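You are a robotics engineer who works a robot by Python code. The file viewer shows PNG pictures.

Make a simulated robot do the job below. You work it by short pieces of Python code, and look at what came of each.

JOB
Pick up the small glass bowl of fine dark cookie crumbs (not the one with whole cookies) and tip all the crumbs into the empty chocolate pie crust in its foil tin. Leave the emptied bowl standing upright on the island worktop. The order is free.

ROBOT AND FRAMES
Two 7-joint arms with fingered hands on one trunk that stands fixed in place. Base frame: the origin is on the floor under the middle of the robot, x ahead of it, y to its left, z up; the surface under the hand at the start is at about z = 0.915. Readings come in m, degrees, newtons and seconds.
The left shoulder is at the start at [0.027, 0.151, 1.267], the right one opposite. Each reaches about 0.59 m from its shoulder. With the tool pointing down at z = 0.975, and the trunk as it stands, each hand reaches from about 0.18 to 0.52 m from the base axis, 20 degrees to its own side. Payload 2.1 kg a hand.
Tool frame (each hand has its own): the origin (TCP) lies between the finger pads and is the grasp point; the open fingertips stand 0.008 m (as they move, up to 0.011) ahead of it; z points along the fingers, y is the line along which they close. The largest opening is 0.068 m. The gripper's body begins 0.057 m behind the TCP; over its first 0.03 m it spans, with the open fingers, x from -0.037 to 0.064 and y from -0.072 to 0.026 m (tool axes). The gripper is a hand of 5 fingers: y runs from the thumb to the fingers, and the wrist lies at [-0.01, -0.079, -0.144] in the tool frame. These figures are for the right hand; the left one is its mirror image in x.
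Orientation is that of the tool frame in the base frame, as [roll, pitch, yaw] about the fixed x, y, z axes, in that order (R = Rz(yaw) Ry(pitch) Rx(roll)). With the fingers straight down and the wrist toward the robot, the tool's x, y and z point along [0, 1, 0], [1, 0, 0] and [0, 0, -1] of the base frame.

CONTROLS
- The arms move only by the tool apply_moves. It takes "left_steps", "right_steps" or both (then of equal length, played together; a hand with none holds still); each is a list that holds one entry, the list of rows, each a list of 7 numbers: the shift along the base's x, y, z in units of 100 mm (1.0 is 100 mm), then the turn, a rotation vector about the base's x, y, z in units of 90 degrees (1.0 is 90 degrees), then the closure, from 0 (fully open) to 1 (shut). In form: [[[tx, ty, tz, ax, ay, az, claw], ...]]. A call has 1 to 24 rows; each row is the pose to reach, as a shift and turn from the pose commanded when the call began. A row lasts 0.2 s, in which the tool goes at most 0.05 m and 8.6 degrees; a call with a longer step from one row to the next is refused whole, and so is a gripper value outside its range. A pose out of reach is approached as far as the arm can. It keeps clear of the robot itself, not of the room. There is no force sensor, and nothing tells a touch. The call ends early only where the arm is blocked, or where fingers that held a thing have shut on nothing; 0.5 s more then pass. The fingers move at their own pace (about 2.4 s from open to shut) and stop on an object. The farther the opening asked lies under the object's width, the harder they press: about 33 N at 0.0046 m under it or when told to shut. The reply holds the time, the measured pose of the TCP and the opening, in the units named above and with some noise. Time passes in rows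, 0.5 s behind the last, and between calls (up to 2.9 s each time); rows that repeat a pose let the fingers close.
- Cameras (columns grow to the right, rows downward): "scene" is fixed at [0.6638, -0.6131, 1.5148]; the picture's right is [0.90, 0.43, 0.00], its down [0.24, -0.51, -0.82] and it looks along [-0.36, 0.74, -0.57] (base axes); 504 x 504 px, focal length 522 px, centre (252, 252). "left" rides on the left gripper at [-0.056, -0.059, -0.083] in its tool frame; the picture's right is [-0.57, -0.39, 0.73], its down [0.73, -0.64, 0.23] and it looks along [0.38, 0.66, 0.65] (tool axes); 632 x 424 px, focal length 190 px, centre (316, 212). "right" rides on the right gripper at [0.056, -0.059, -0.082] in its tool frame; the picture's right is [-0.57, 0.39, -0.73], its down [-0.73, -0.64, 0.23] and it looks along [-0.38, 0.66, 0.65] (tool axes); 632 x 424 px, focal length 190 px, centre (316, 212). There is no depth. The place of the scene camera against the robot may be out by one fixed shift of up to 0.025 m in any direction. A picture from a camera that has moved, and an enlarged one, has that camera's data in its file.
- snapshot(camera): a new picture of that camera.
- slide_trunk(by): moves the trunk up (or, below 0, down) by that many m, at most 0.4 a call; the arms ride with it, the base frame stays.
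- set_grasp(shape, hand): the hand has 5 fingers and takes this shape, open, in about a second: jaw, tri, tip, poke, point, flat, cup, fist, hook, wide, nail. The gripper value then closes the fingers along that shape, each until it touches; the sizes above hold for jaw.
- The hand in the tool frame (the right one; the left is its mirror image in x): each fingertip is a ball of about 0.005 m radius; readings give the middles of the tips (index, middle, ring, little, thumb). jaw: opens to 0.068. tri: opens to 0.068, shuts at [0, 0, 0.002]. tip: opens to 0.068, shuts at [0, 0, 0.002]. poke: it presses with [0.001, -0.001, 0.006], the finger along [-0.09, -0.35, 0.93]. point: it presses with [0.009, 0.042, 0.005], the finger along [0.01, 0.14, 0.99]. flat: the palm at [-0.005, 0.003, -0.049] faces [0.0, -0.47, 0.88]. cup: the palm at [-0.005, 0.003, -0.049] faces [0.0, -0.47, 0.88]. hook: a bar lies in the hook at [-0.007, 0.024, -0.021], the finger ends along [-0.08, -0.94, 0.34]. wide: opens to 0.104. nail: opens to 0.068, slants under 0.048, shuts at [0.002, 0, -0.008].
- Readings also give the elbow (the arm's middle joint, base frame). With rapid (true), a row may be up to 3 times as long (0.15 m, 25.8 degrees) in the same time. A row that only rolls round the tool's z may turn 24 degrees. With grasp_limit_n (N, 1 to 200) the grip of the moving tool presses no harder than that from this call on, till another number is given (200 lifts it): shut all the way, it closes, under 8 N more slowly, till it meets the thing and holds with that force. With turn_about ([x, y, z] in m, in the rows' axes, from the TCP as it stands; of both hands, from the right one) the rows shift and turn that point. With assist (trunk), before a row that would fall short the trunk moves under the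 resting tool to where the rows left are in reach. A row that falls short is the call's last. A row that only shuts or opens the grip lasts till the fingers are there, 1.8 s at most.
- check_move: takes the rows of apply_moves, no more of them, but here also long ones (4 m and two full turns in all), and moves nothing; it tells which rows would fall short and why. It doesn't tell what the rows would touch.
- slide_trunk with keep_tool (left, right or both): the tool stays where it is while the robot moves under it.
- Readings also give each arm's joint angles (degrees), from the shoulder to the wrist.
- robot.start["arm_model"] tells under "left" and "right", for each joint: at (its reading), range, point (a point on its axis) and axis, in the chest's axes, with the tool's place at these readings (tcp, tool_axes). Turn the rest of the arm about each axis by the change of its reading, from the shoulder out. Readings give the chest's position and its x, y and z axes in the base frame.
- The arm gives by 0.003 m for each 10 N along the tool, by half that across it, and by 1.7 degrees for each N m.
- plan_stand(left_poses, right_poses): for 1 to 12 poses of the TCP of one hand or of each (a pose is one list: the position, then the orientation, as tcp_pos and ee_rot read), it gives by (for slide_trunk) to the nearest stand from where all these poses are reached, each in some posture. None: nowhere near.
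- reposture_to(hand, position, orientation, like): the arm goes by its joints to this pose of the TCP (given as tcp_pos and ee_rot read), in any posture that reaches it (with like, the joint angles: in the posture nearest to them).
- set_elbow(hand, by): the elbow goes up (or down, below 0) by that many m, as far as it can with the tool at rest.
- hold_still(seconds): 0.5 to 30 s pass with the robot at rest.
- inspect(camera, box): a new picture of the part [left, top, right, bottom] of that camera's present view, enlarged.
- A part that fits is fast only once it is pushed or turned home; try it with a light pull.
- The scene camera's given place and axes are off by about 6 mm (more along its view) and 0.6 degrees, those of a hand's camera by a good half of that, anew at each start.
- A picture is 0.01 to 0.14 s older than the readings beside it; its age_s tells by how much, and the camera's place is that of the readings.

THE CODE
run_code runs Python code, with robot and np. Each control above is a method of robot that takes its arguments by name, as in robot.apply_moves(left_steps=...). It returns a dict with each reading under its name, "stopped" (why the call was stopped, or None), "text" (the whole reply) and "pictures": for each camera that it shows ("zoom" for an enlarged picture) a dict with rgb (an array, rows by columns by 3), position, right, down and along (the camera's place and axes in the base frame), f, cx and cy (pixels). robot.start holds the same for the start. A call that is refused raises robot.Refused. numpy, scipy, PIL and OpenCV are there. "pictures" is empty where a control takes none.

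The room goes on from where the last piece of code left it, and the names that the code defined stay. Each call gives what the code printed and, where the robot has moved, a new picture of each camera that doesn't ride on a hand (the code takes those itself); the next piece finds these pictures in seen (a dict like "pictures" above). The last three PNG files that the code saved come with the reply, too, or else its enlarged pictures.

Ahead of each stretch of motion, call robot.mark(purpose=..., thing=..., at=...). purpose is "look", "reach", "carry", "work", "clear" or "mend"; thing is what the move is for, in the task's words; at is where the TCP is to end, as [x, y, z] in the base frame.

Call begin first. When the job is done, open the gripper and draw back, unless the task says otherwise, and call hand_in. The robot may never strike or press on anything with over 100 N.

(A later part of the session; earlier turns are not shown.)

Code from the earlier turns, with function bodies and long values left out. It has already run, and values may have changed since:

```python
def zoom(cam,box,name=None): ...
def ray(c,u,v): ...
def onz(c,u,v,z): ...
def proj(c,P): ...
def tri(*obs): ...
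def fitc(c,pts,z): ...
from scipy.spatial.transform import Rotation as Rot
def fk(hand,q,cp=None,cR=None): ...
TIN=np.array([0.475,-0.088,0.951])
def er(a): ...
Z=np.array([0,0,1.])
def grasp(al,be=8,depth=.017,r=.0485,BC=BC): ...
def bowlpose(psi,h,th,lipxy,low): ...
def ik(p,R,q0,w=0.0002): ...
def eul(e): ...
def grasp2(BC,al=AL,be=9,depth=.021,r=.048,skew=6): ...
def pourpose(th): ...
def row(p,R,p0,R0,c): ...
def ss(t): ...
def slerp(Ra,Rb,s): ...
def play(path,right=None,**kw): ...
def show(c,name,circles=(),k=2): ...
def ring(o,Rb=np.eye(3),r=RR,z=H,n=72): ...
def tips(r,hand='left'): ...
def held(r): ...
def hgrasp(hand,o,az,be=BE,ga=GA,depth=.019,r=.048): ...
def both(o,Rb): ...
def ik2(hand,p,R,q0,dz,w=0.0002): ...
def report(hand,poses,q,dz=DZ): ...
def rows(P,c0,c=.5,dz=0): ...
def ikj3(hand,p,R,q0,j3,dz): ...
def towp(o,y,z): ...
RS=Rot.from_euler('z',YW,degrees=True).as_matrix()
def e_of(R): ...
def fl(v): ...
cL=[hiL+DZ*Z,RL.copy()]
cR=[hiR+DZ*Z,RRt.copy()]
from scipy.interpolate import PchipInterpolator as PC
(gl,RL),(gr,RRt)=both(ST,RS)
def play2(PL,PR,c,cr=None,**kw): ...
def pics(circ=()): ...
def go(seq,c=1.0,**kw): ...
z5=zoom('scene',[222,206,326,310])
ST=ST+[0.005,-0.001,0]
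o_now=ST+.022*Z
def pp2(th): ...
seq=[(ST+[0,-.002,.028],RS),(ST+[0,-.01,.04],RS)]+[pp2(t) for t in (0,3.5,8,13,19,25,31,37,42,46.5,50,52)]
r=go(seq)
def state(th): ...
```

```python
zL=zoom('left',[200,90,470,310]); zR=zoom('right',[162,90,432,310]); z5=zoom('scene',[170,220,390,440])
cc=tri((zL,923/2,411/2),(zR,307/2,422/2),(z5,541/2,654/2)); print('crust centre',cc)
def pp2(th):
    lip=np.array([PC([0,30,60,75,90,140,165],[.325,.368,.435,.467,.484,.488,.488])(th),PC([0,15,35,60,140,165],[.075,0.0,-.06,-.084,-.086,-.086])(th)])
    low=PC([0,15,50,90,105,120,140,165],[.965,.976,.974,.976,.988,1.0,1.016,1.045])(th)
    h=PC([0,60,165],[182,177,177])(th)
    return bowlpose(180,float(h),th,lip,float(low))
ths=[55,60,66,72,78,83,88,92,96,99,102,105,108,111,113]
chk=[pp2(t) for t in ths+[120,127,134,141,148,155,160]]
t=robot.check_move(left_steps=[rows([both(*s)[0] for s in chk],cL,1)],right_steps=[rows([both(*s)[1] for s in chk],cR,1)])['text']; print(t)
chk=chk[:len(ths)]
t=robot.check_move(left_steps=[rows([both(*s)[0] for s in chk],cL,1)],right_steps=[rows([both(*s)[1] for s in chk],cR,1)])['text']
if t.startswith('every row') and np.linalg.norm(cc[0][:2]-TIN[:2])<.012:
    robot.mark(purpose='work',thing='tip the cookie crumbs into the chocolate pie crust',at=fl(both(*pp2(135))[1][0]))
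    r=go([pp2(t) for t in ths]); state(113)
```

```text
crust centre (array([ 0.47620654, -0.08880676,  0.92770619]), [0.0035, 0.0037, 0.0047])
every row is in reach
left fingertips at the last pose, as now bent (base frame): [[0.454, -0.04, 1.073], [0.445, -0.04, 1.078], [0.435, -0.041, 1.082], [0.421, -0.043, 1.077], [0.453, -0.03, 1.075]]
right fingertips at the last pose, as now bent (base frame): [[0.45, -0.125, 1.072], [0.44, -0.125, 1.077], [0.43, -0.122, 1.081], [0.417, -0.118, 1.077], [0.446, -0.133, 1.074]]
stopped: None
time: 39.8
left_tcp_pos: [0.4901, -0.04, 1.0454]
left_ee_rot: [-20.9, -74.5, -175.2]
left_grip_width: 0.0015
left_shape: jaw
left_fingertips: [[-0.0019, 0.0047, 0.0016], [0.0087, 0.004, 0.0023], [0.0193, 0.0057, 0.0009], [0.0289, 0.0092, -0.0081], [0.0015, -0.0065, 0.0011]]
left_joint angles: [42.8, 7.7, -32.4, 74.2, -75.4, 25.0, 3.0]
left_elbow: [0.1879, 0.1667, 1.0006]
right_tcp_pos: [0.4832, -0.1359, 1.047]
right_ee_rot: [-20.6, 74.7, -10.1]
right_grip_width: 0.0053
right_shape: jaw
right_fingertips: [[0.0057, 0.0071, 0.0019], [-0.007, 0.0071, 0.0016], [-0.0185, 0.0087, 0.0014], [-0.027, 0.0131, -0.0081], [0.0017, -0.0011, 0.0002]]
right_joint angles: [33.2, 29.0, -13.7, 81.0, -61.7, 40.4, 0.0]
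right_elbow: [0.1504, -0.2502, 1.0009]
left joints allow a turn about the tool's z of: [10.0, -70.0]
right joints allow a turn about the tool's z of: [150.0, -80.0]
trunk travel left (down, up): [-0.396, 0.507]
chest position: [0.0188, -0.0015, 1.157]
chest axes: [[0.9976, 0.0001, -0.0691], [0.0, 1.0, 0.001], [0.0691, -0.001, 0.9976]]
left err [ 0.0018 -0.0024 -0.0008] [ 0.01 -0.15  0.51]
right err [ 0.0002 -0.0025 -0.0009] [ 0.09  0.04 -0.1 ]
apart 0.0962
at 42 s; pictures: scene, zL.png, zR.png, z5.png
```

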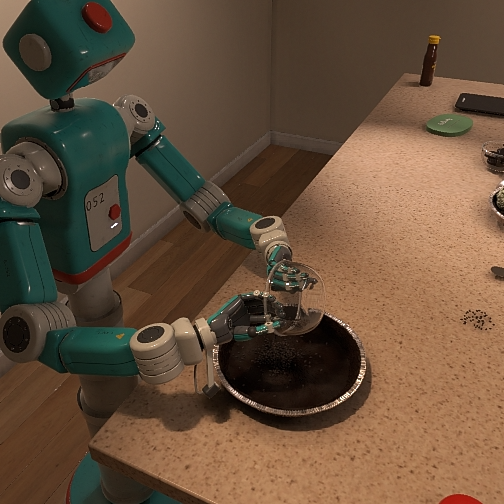

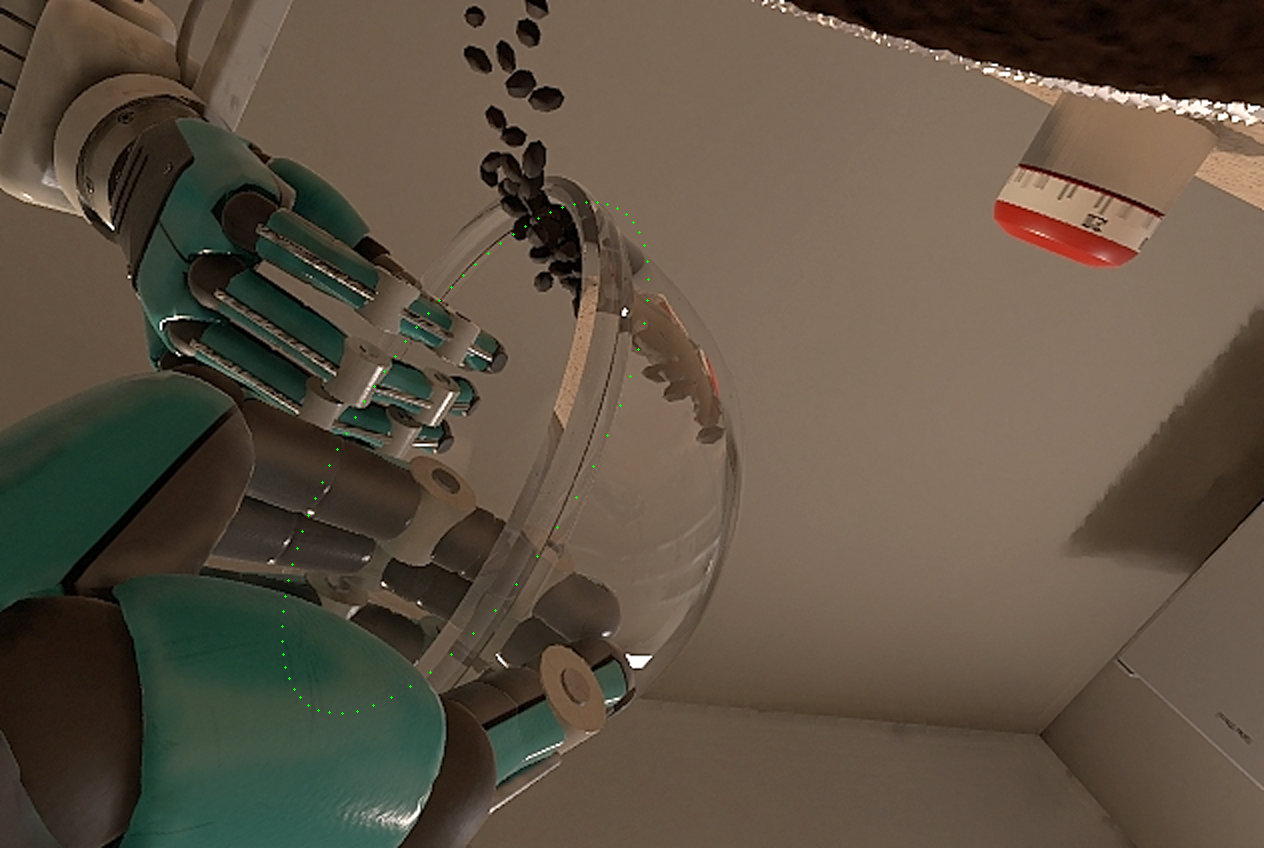

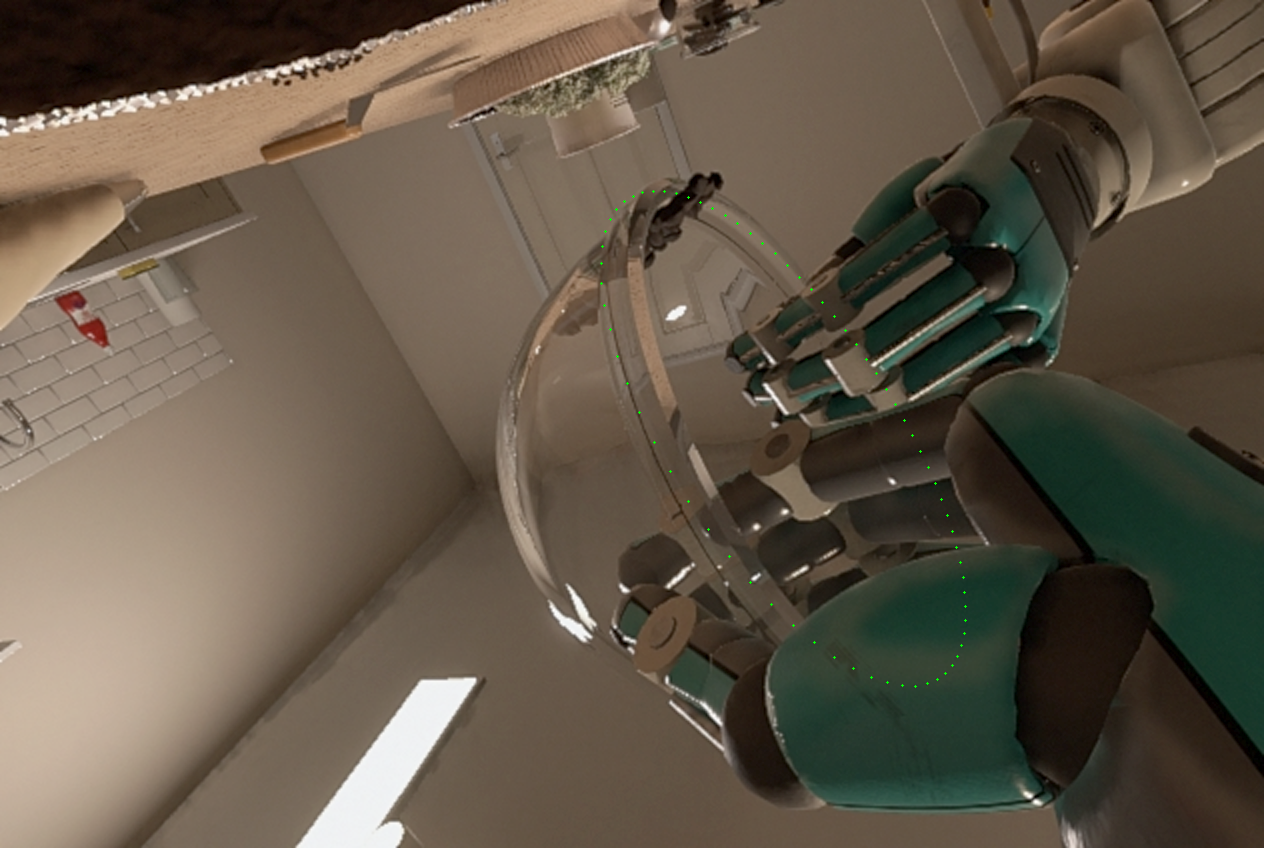

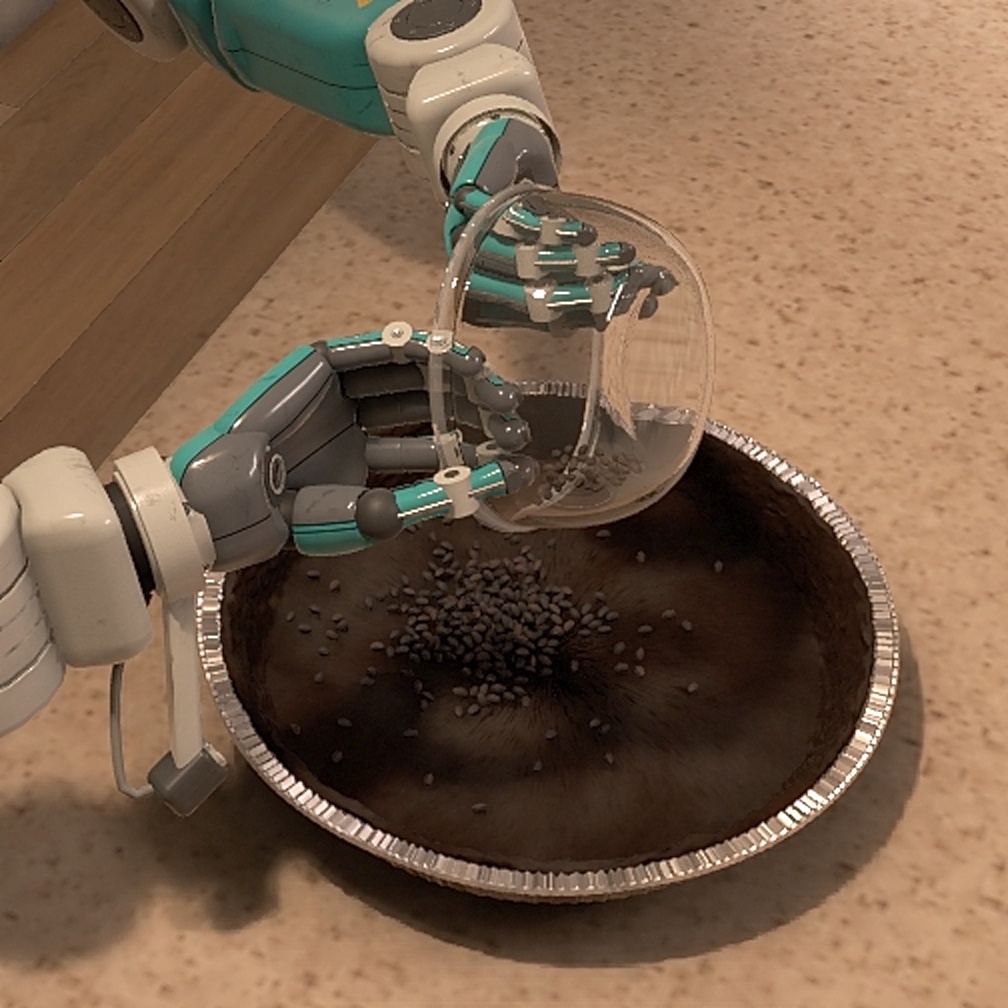

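```python
r=go([pp2(t) for t in (115,118,121,124,127,130,133,135)]); state(135)
```

```text
stopped: None
time: 44.7
left_tcp_pos: [0.4707, -0.0406, 1.0585]
left_ee_rot: [-16.5, -52.6, -179.5]
left_grip_width: 0.0
left_shape: jaw
left_fingertips: [[-0.0056, 0.0035, 0.0027], [0.0071, 0.0036, 0.0013], [0.0182, 0.0043, 0.001], [0.0274, 0.0087, -0.008], [-0.0008, -0.0067, 0.0026]]
left_joint angles: [36.7, -1.1, -19.5, 69.0, -59.4, 40.0, -41.0]
left_elbow: [0.1729, 0.1375, 0.9858]
right_tcp_pos: [0.4646, -0.1345, 1.0611]
right_ee_rot: [-16.3, 52.8, -6.3]
right_grip_width: 0.005
right_shape: jaw
right_fingertips: [[0.0018, 0.0058, 0.0023], [-0.007, 0.0071, 0.0016], [-0.0182, 0.0076, 0.0023], [-0.0278, 0.0137, -0.0072], [0.0008, -0.0024, -0.0006]]
right_joint angles: [29.4, 19.2, -2.3, 76.5, -53.8, 53.6, -31.8]
right_elbow: [0.1452, -0.2261, 0.9826]
left joints allow a turn about the tool's z of: [20.0, -30.0]
right joints allow a turn about the tool's z of: [50.0, -40.0]
trunk travel left (down, up): [-0.396, 0.507]
chest position: [0.02, -0.0024, 1.1571]
chest axes: [[0.9976, 0.0001, -0.069], [0.0, 1.0, 0.001], [0.069, -0.001, 0.9976]]
left err [ 0.0006 -0.0038 -0.0007] [ 0.06 -0.12  0.24]
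right err [ 0.0004 -0.002   0.0004] [ 0.07  0.07 -0.2 ]
apart 0.0941
at 45 s; pictures: scene, zL.png, zR.png, z5.png
```

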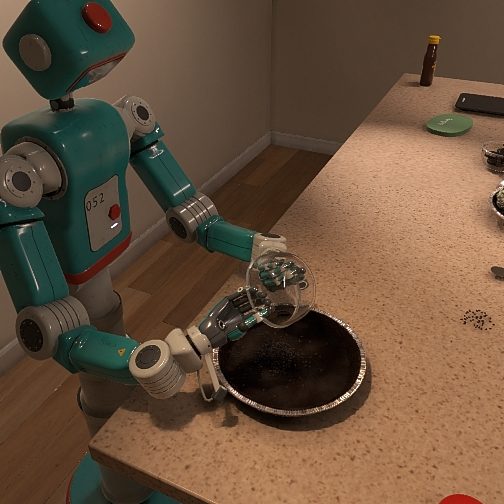

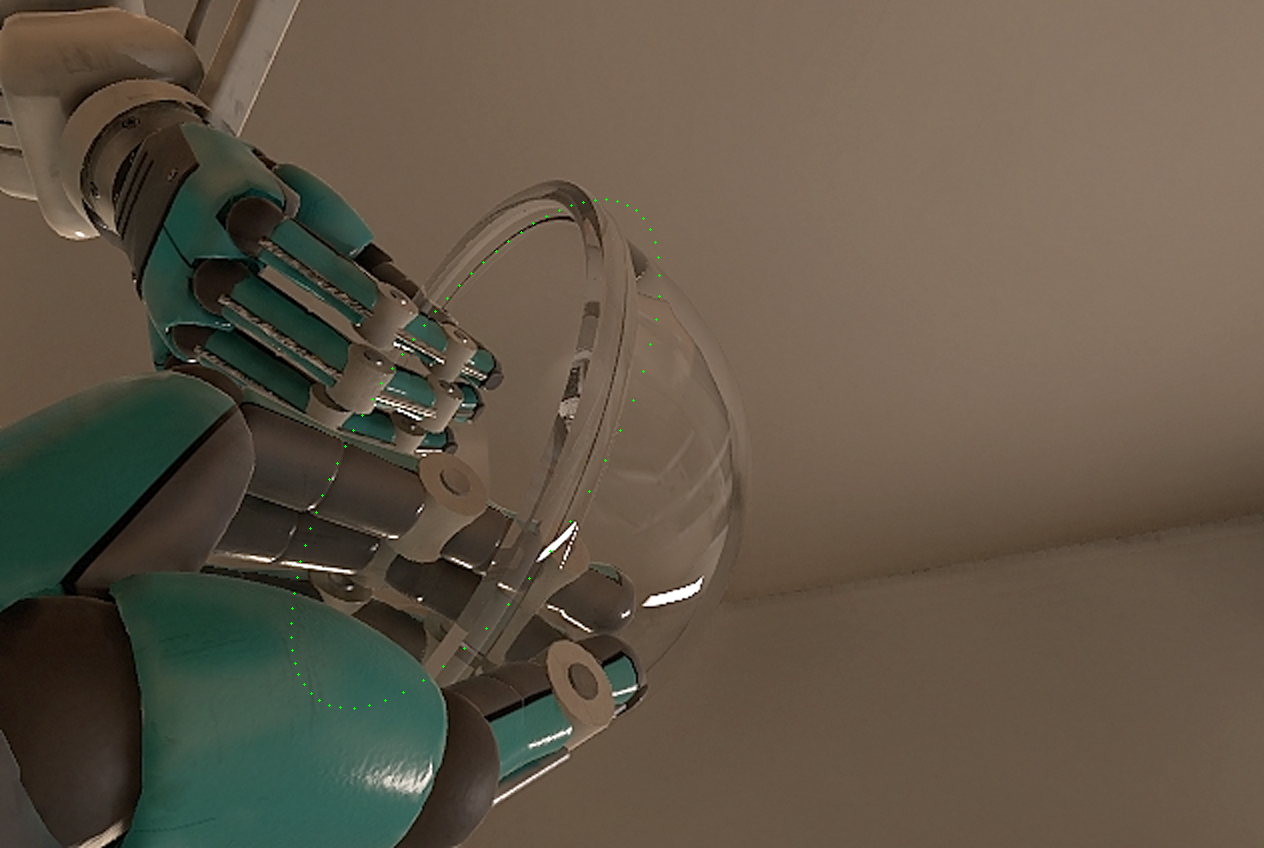

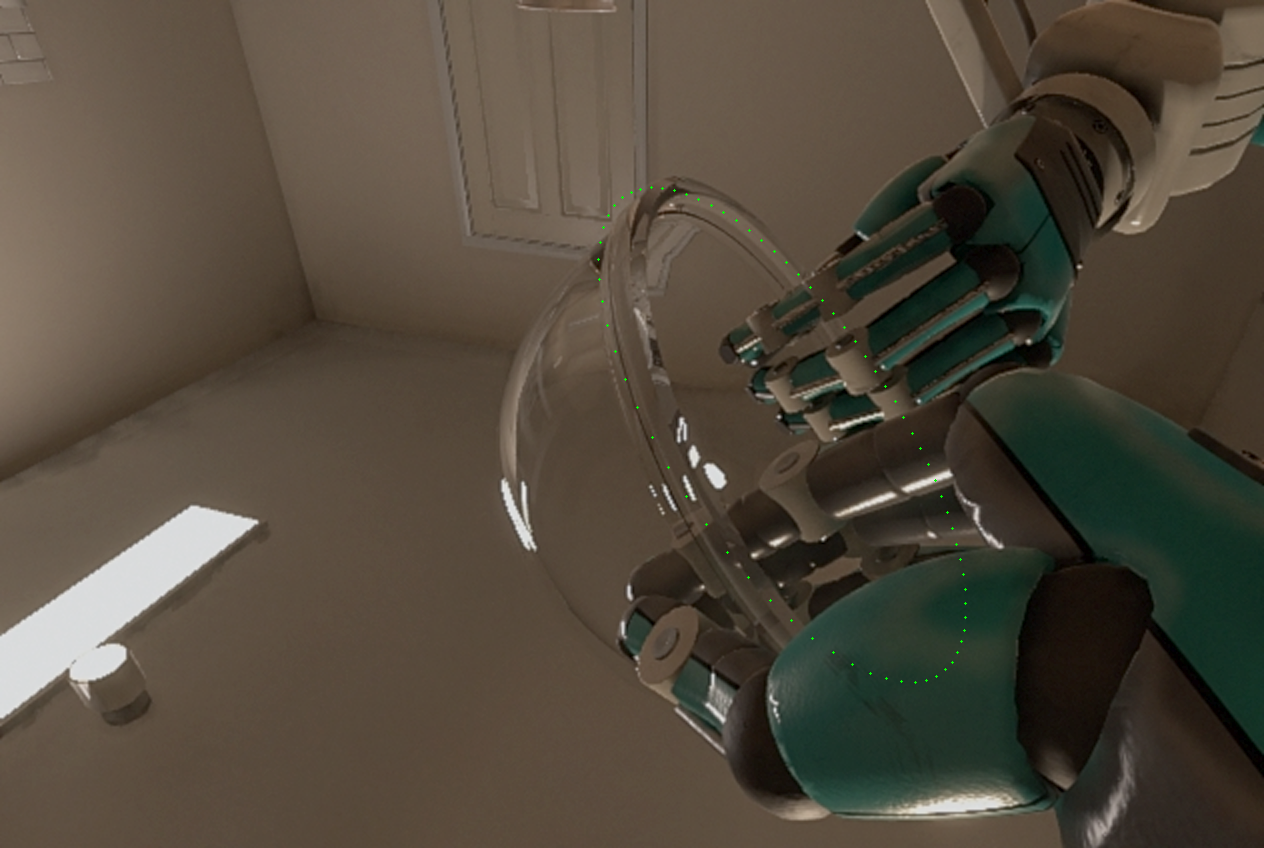

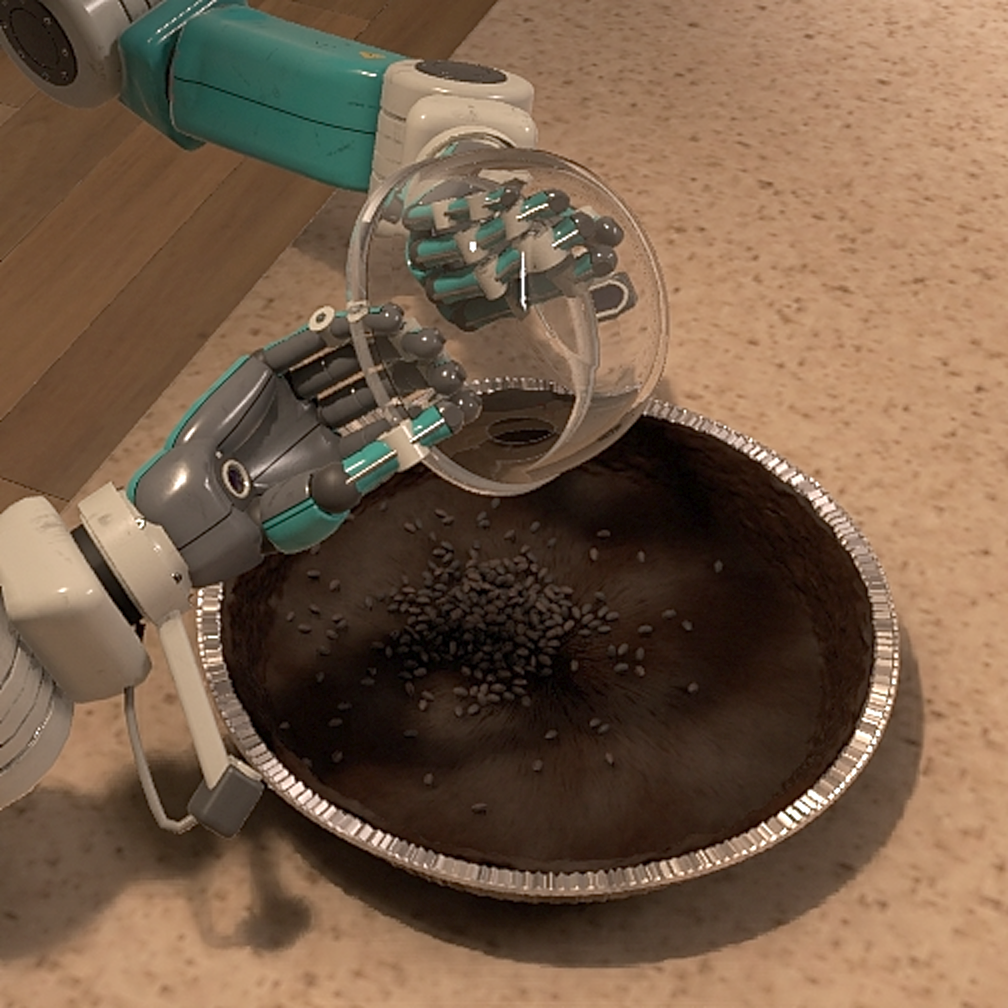

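```python
END=np.array([0.386,0.108,0.915])
seq=[pp2(t) for t in (132,126,118,110,102,94,86,78,70,62,54,46,38,30,22,15,9,4.5)]
seq+=[(np.array([.384,.078,.963]),pp2(1.5)[1]),(END+[0,-.012,.035],RS),(END+[0,-.003,.021],RS),(END+[0,0,.012],RS)]
t=robot.check_move(left_steps=[rows([both(*s)[0] for s in seq],cL,1)],right_steps=[rows([both(*s)[1] for s in seq],cR,1)])['text']; print(t[:200])
print([s[0].round(3) for s in seq[-8:]])
assert t.startswith('every row')
robot.mark(purpose='carry',thing='emptied glass bowl',at=fl(both(END,RS)[1][0]))
r=go(seq)
zL,zR=pics([ring(END+.012*Z)])
z5=zoom('scene',[222,206,326,310]); show(z5,'z5.png')
```

```text
every row is in reach
left fingertips at the last pose, as now bent (base frame): [[0.373, 0.152, 0.958], [0.386, 0.153, 0.957], [0.397, 0.152, 0.957], [0.408, 0.149, 0.965], [0.378, 0.161, 0.956]]
ri
[array([ 0.423, -0.026,  0.986]), array([0.409, 0.   , 0.983]), array([0.396, 0.027, 0.978]), array([0.387, 0.051, 0.972]), array([0.384, 0.078, 0.963]), array([0.386, 0.096, 0.95 ]), array([0.386, 0.105, 0.936]), array([0.386, 0.108, 0.927])]
stopped: None
time: 49.6
left_tcp_pos: [0.3804, 0.1558, 0.9609]
left_ee_rot: [165.7, 8.0, 0.0]
left_grip_width: 0.0012
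left_shape: jaw
left_fingertips: [[-0.0056, 0.0035, 0.0027], [0.0061, 0.0036, 0.0029], [0.0172, 0.0051, 0.0007], [0.0272, 0.0091, -0.0085], [-0.0002, -0.0059, 0.001]]
left_joint angles: [74.6, 44.5, -74.8, 58.4, -50.4, 81.3, 99.4]
left_elbow: [0.1998, 0.2873, 1.1051]
right_tcp_pos: [0.3851, 0.0597, 0.9582]
right_ee_rot: [166.2, -7.9, -175.9]
right_grip_width: 0.0047
right_shape: jaw
right_fingertips: [[0.0059, 0.0061, 0.0026], [-0.0073, 0.0075, 0.003], [-0.0182, 0.0093, 0.0014], [-0.0275, 0.0104, -0.0068], [0.0022, -0.0019, -0.001]]
right_joint angles: [70.8, 7.8, -63.3, 52.0, -74.9, 70.8, 120.2]
right_elbow: [0.2368, -0.1562, 1.0808]
left joints allow a turn about the tool's z of: [20.0, -50.0]
right joints allow a turn about the tool's z of: [30.0, -10.0]
trunk travel left (down, up): [-0.396, 0.507]
chest position: [0.0204, 0.0024, 1.1573]
chest axes: [[0.9976, -0.0001, -0.0699], [0.0, 1.0, -0.0014], [0.0699, 0.0014, 0.9976]]
left err [ 0.0014 -0.0002  0.0021] [-0.17  0.24 -0.03]
right err [ 0.0012 -0.0005 -0.0002] [-0.34  0.12  0.2 ]
apart 0.0963
at 50 s; pictures: scene, zL.png, zR.png, z5.png
```

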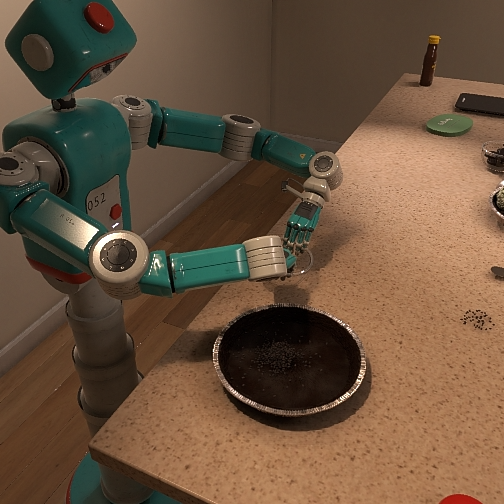

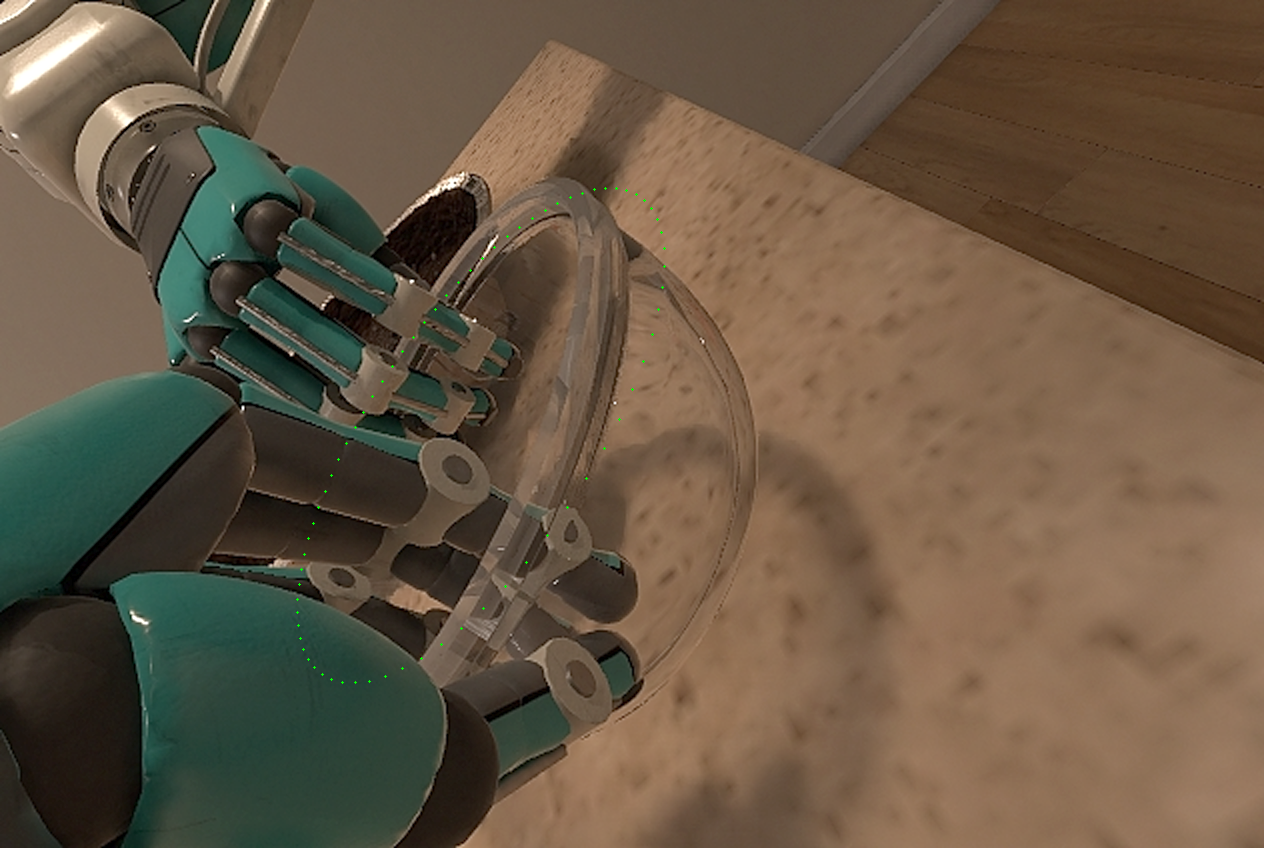

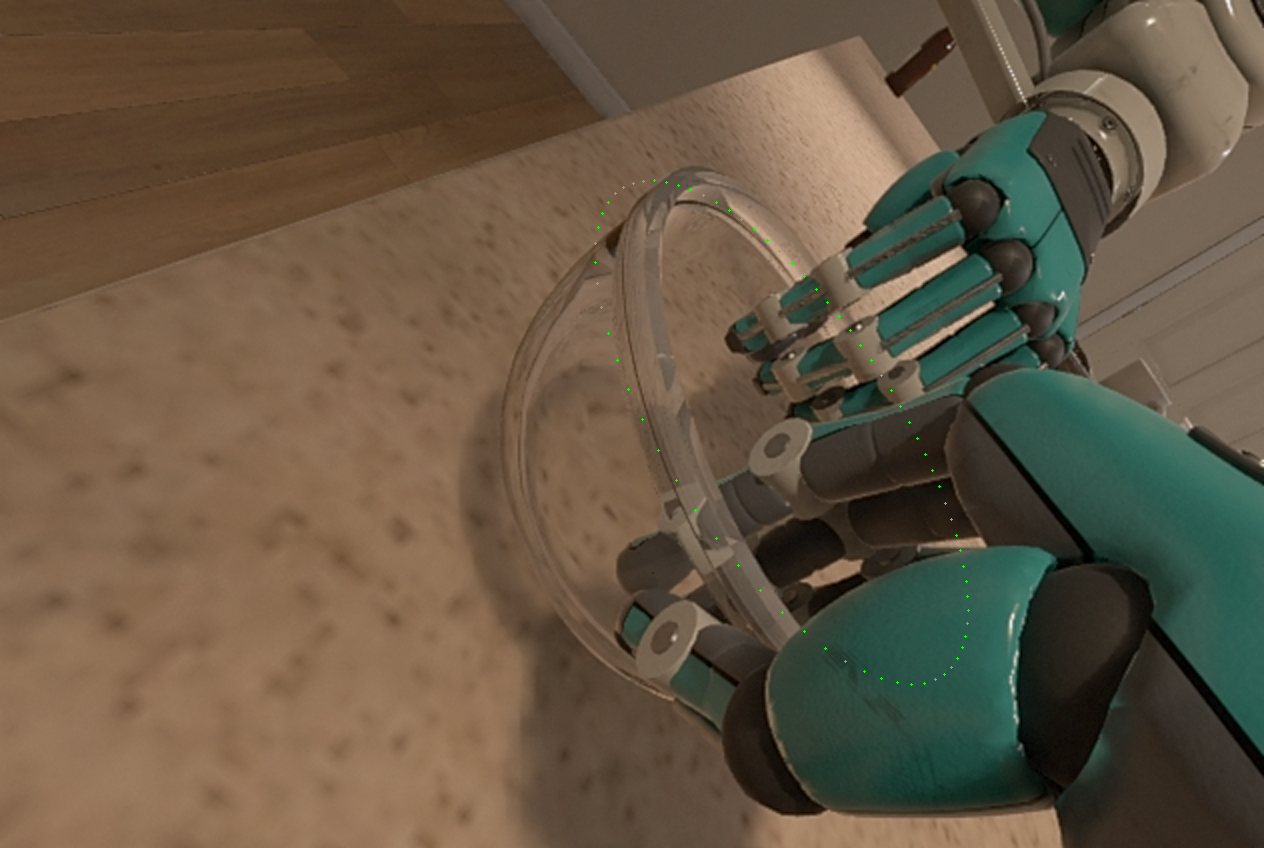

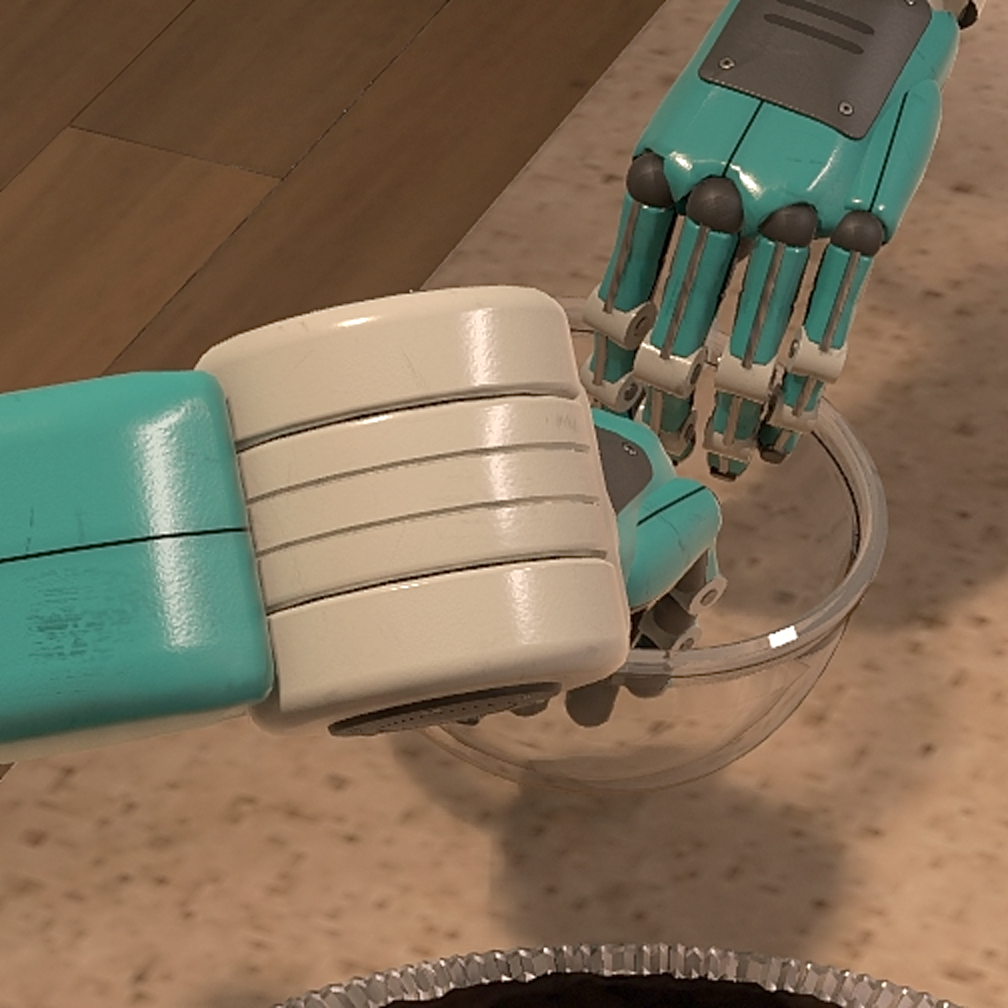

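```python
def tilted(o,a):
    Rt_=Rot.from_rotvec(np.cross(Z,er(182))*np.radians(a)).as_matrix(); piv=o+np.array([-.005,0,.031])
    return piv+Rt_@(o-piv),Rt_@RS
seq=[tilted(END+Z*d,a) for d,a in ((.009,2.5),(.004,5),(.0005,6),(-.001,6),(-.001,6))]
r=go(seq,[1,1,1,1,.6])
zL,zR=pics([ring(END)])
z5=zoom('scene',[222,206,326,310]); show(z5,'z5.png')
```

```text
stopped: None
time: 51.8
left_tcp_pos: [0.3782, 0.1564, 0.9464]
left_ee_rot: [166.1, 2.0, 0.2]
left_grip_width: 0.0274
left_shape: jaw
left_fingertips: [[-0.0033, 0.0176, 0.002], [0.006, 0.0176, 0.002], [0.0186, 0.0186, 0.0], [0.0285, 0.0199, -0.0082], [0.0, -0.0184, 0.0016]]
left_joint angles: [71.1, 48.2, -73.9, 65.6, -51.9, 74.0, 96.1]
left_elbow: [0.1871, 0.2964, 1.0964]
right_tcp_pos: [0.3852, 0.0594, 0.9469]
right_ee_rot: [166.1, -1.9, -176.1]
right_grip_width: 0.0269
right_shape: jaw
right_fingertips: [[0.0043, 0.0178, 0.0028], [-0.0079, 0.0172, 0.0031], [-0.0182, 0.019, -0.0005], [-0.028, 0.0207, -0.0081], [-0.0005, -0.018, 0.0018]]
right_joint angles: [67.7, 11.2, -64.2, 59.8, -78.3, 64.6, 119.5]
right_elbow: [0.2365, -0.1732, 1.0685]
left joints allow a turn about the tool's z of: [40.0, -50.0]
right joints allow a turn about the tool's z of: [30.0, -20.0]
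trunk travel left (down, up): [-0.396, 0.507]
chest position: [0.0201, 0.0022, 1.1573]
chest axes: [[0.9976, -0.0001, -0.0697], [0.0, 1.0, -0.0012], [0.0697, 0.0012, 0.9976]]
left err [-0.0007  0.0004  0.0006] [0.03 0.24 0.13]
right err [ 0.0013 -0.0008  0.0014] [-0.04  0.13 -0.03]
apart 0.0973
at 52 s; pictures: scene, zL.png, zR.png, z5.png
```

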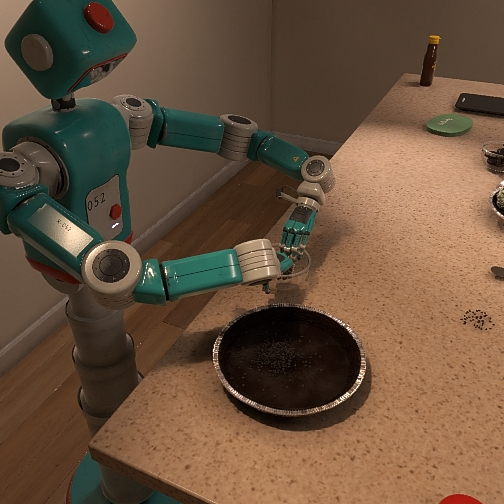

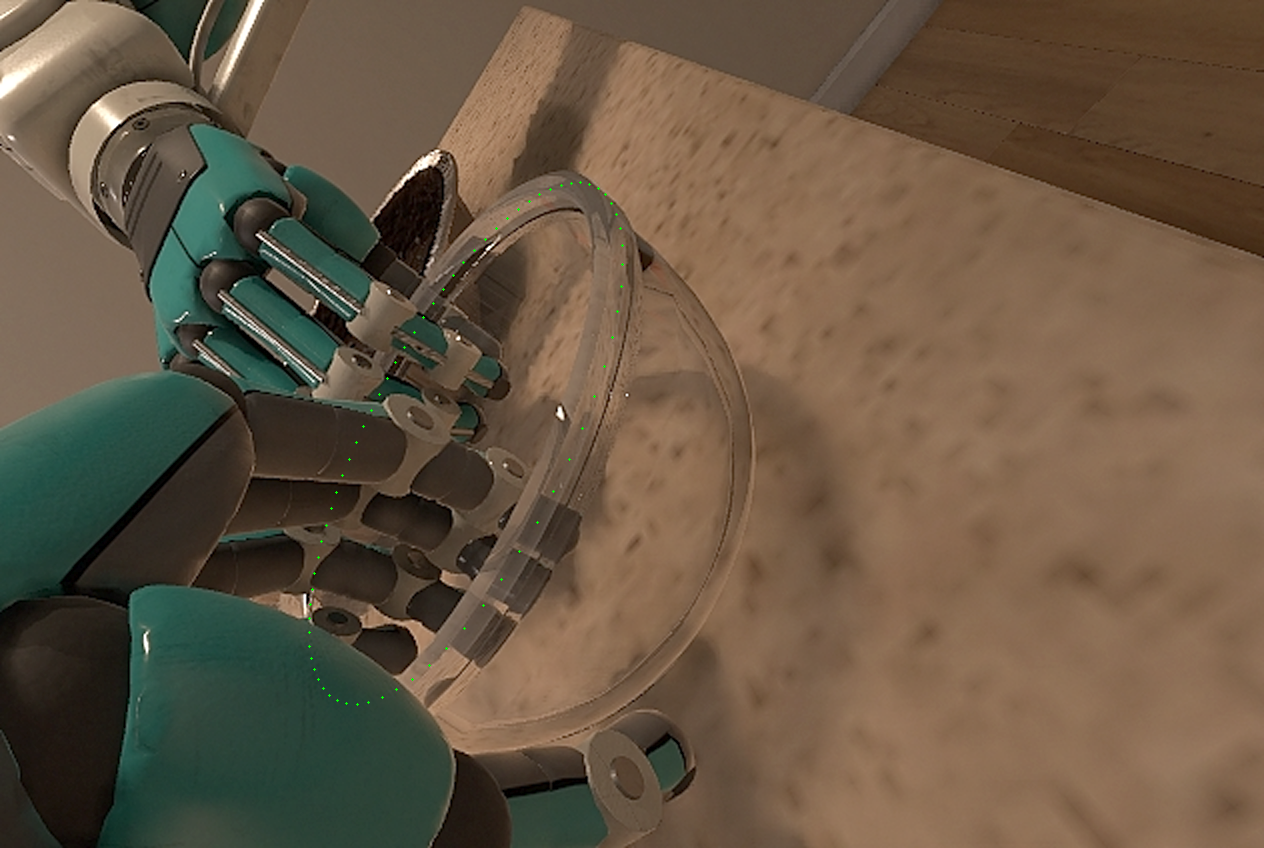

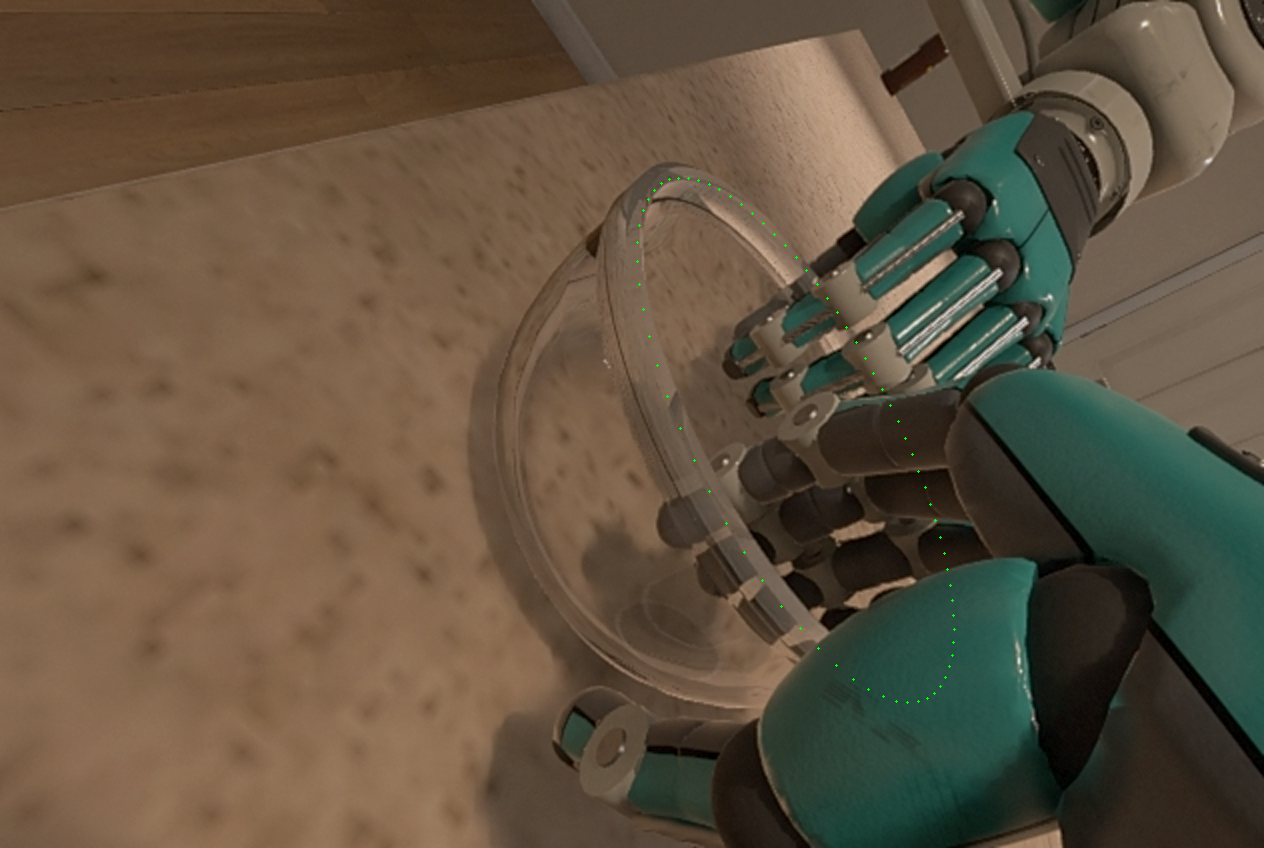

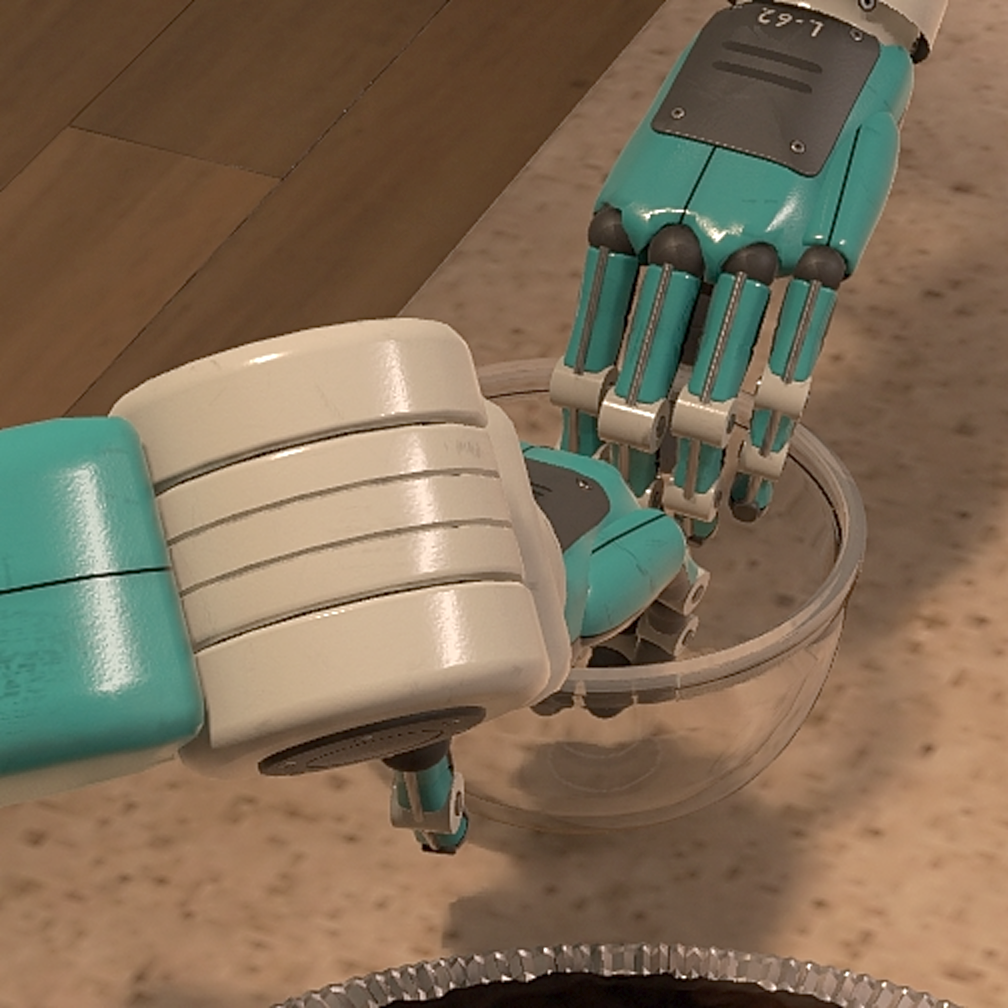

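```python
ds=[(0,.001,.008),(0,.003,.028),(-.003,.008,.055),(-.015,.022,.088),(-.035,.042,.12),(-.055,.06,.145),(-.067,.07,.157),(-.07,.073,.16)]
yw=[0,0,0,4,10,16,20,21]; cl=[.6,.6,.6,.45,.3,.15,0,0]
def rz(a): return Rot.from_euler('z',a,degrees=True).as_matrix()
PL=[(cL[0]+np.array(d),rz(a)@cL[1]) for d,a in zip(ds,yw)]
PR=[(cR[0]+np.array(d)*[1,-1-.9*a/21,1],rz(-a)@cR[1]) for d,a in zip(ds,yw)]
t=robot.check_move(left_steps=[rows(PL,cL,.6)],right_steps=[rows(PR,cR,.6)])['text']; print(t[:300])
assert t.startswith('every row')
robot.mark(purpose='clear',thing='emptied glass bowl',at=fl(PR[-1][0]))
r=play2(PL,PR,cl)
z5=zoom('scene',[160,210,410,460]); show(z5,'z5.png')
show(robot.snapshot(camera='left')['pictures']['left'],'l.png'); show(robot.snapshot(camera='right')['pictures']['right'],'r.png')
```

```text
every row is in reach
left fingertips at the last pose, as now bent (base frame): [[0.312, 0.211, 1.109], [0.322, 0.215, 1.108], [0.333, 0.218, 1.11], [0.342, 0.223, 1.118], [0.302, 0.246, 1.1]]
right fingertips at the last pose, as now bent (base frame): [[0.315, -0.06, 1.107], [0.327, -0.063, 1.10
Traceback (most recent call last):
  File "code31", line 9, in <module>
    r=play2(PL,PR,cl)
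  File "code23", line 8, in play2
    r=robot.apply_moves(left_steps=[L],right_steps=[Rw],**kw)
Refused: row 5 steps farther than a row can; nothing moved
at 52 s; pictures: scene
```

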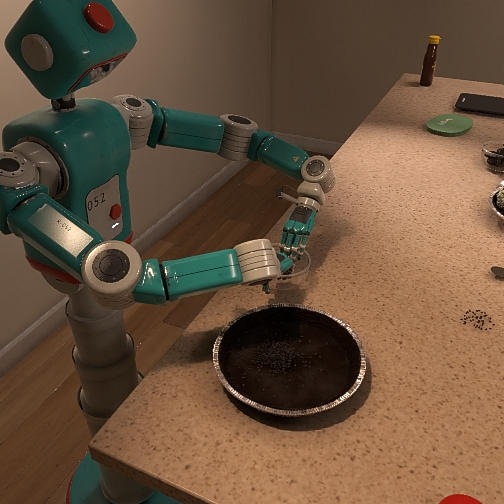

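```python
ds=[(0,.001,.008),(0,.003,.028),(-.003,.008,.055),(-.013,.019,.083),(-.028,.034,.11),(-.044,.049,.132),(-.058,.062,.148),(-.067,.07,.157),(-.07,.073,.16)]
yw=[0,0,0,3,8,13,17,20,21]; cl=[.6,.6,.6,.48,.36,.24,.12,0,0]
PL=[(cL[0]+np.array(d),rz(a)@cL[1]) for d,a in zip(ds,yw)]
PR=[(cR[0]+np.array(d)*[1,-1-.9*a/21,1],rz(-a)@cR[1]) for d,a in zip(ds,yw)]
robot.mark(purpose='clear',thing='emptied glass bowl',at=fl(PR[-1][0]))
r=play2(PL,PR,cl)
z5=zoom('scene',[160,210,410,460]); show(z5,'z5.png')
show(robot.snapshot(camera='left')['pictures']['left'],'l.png'); show(robot.snapshot(camera='right')['pictures']['right'],'r.png')
```

```text
stopped: None
time: 54.7
left_tcp_pos: [0.3083, 0.23, 1.1057]
left_ee_rot: [166.0, 1.8, 20.9]
left_grip_width: 0.0644
left_shape: jaw
left_fingertips: [[-0.0041, 0.038, 0.002], [0.0066, 0.039, 0.0032], [0.0187, 0.0382, -0.0001], [0.0279, 0.0358, -0.0115], [0.0003, -0.0385, 0.0005]]
left_joint angles: [87.5, 82.7, -64.9, 97.9, -47.3, 77.4, 129.5]
left_elbow: [0.0865, 0.3642, 1.1621]
right_tcp_pos: [0.3141, -0.0781, 1.1064]
right_ee_rot: [166.2, -1.9, 163.0]
right_grip_width: 0.0613
right_shape: jaw
right_fingertips: [[0.0033, 0.0379, 0.0018], [-0.008, 0.0392, 0.0028], [-0.019, 0.0389, 0.0003], [-0.0279, 0.0363, -0.0117], [0.0004, -0.0378, 0.0006]]
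right_joint angles: [78.0, 57.0, -50.9, 115.2, -71.5, 68.2, 164.6]
right_elbow: [0.1675, -0.3275, 1.1387]
left joints allow a turn about the tool's z of: [310.0, -30.0]
right joints allow a turn about the tool's z of: [0.0, -340.0]
trunk travel left (down, up): [-0.396, 0.507]
chest position: [0.0186, 0.0007, 1.1559]
chest axes: [[0.9977, -0.0001, -0.0683], [0.0, 1.0, -0.0007], [0.0683, 0.0007, 0.9977]]
left err [-0.0006  0.001  -0.0001] [-0.08  0.01 -0.17]
right err [0.0002 0.0004 0.0009] [-0.08  0.17  0.07]
apart 0.3082
at 56 s; pictures: scene, z5.png, l.png, r.png
```

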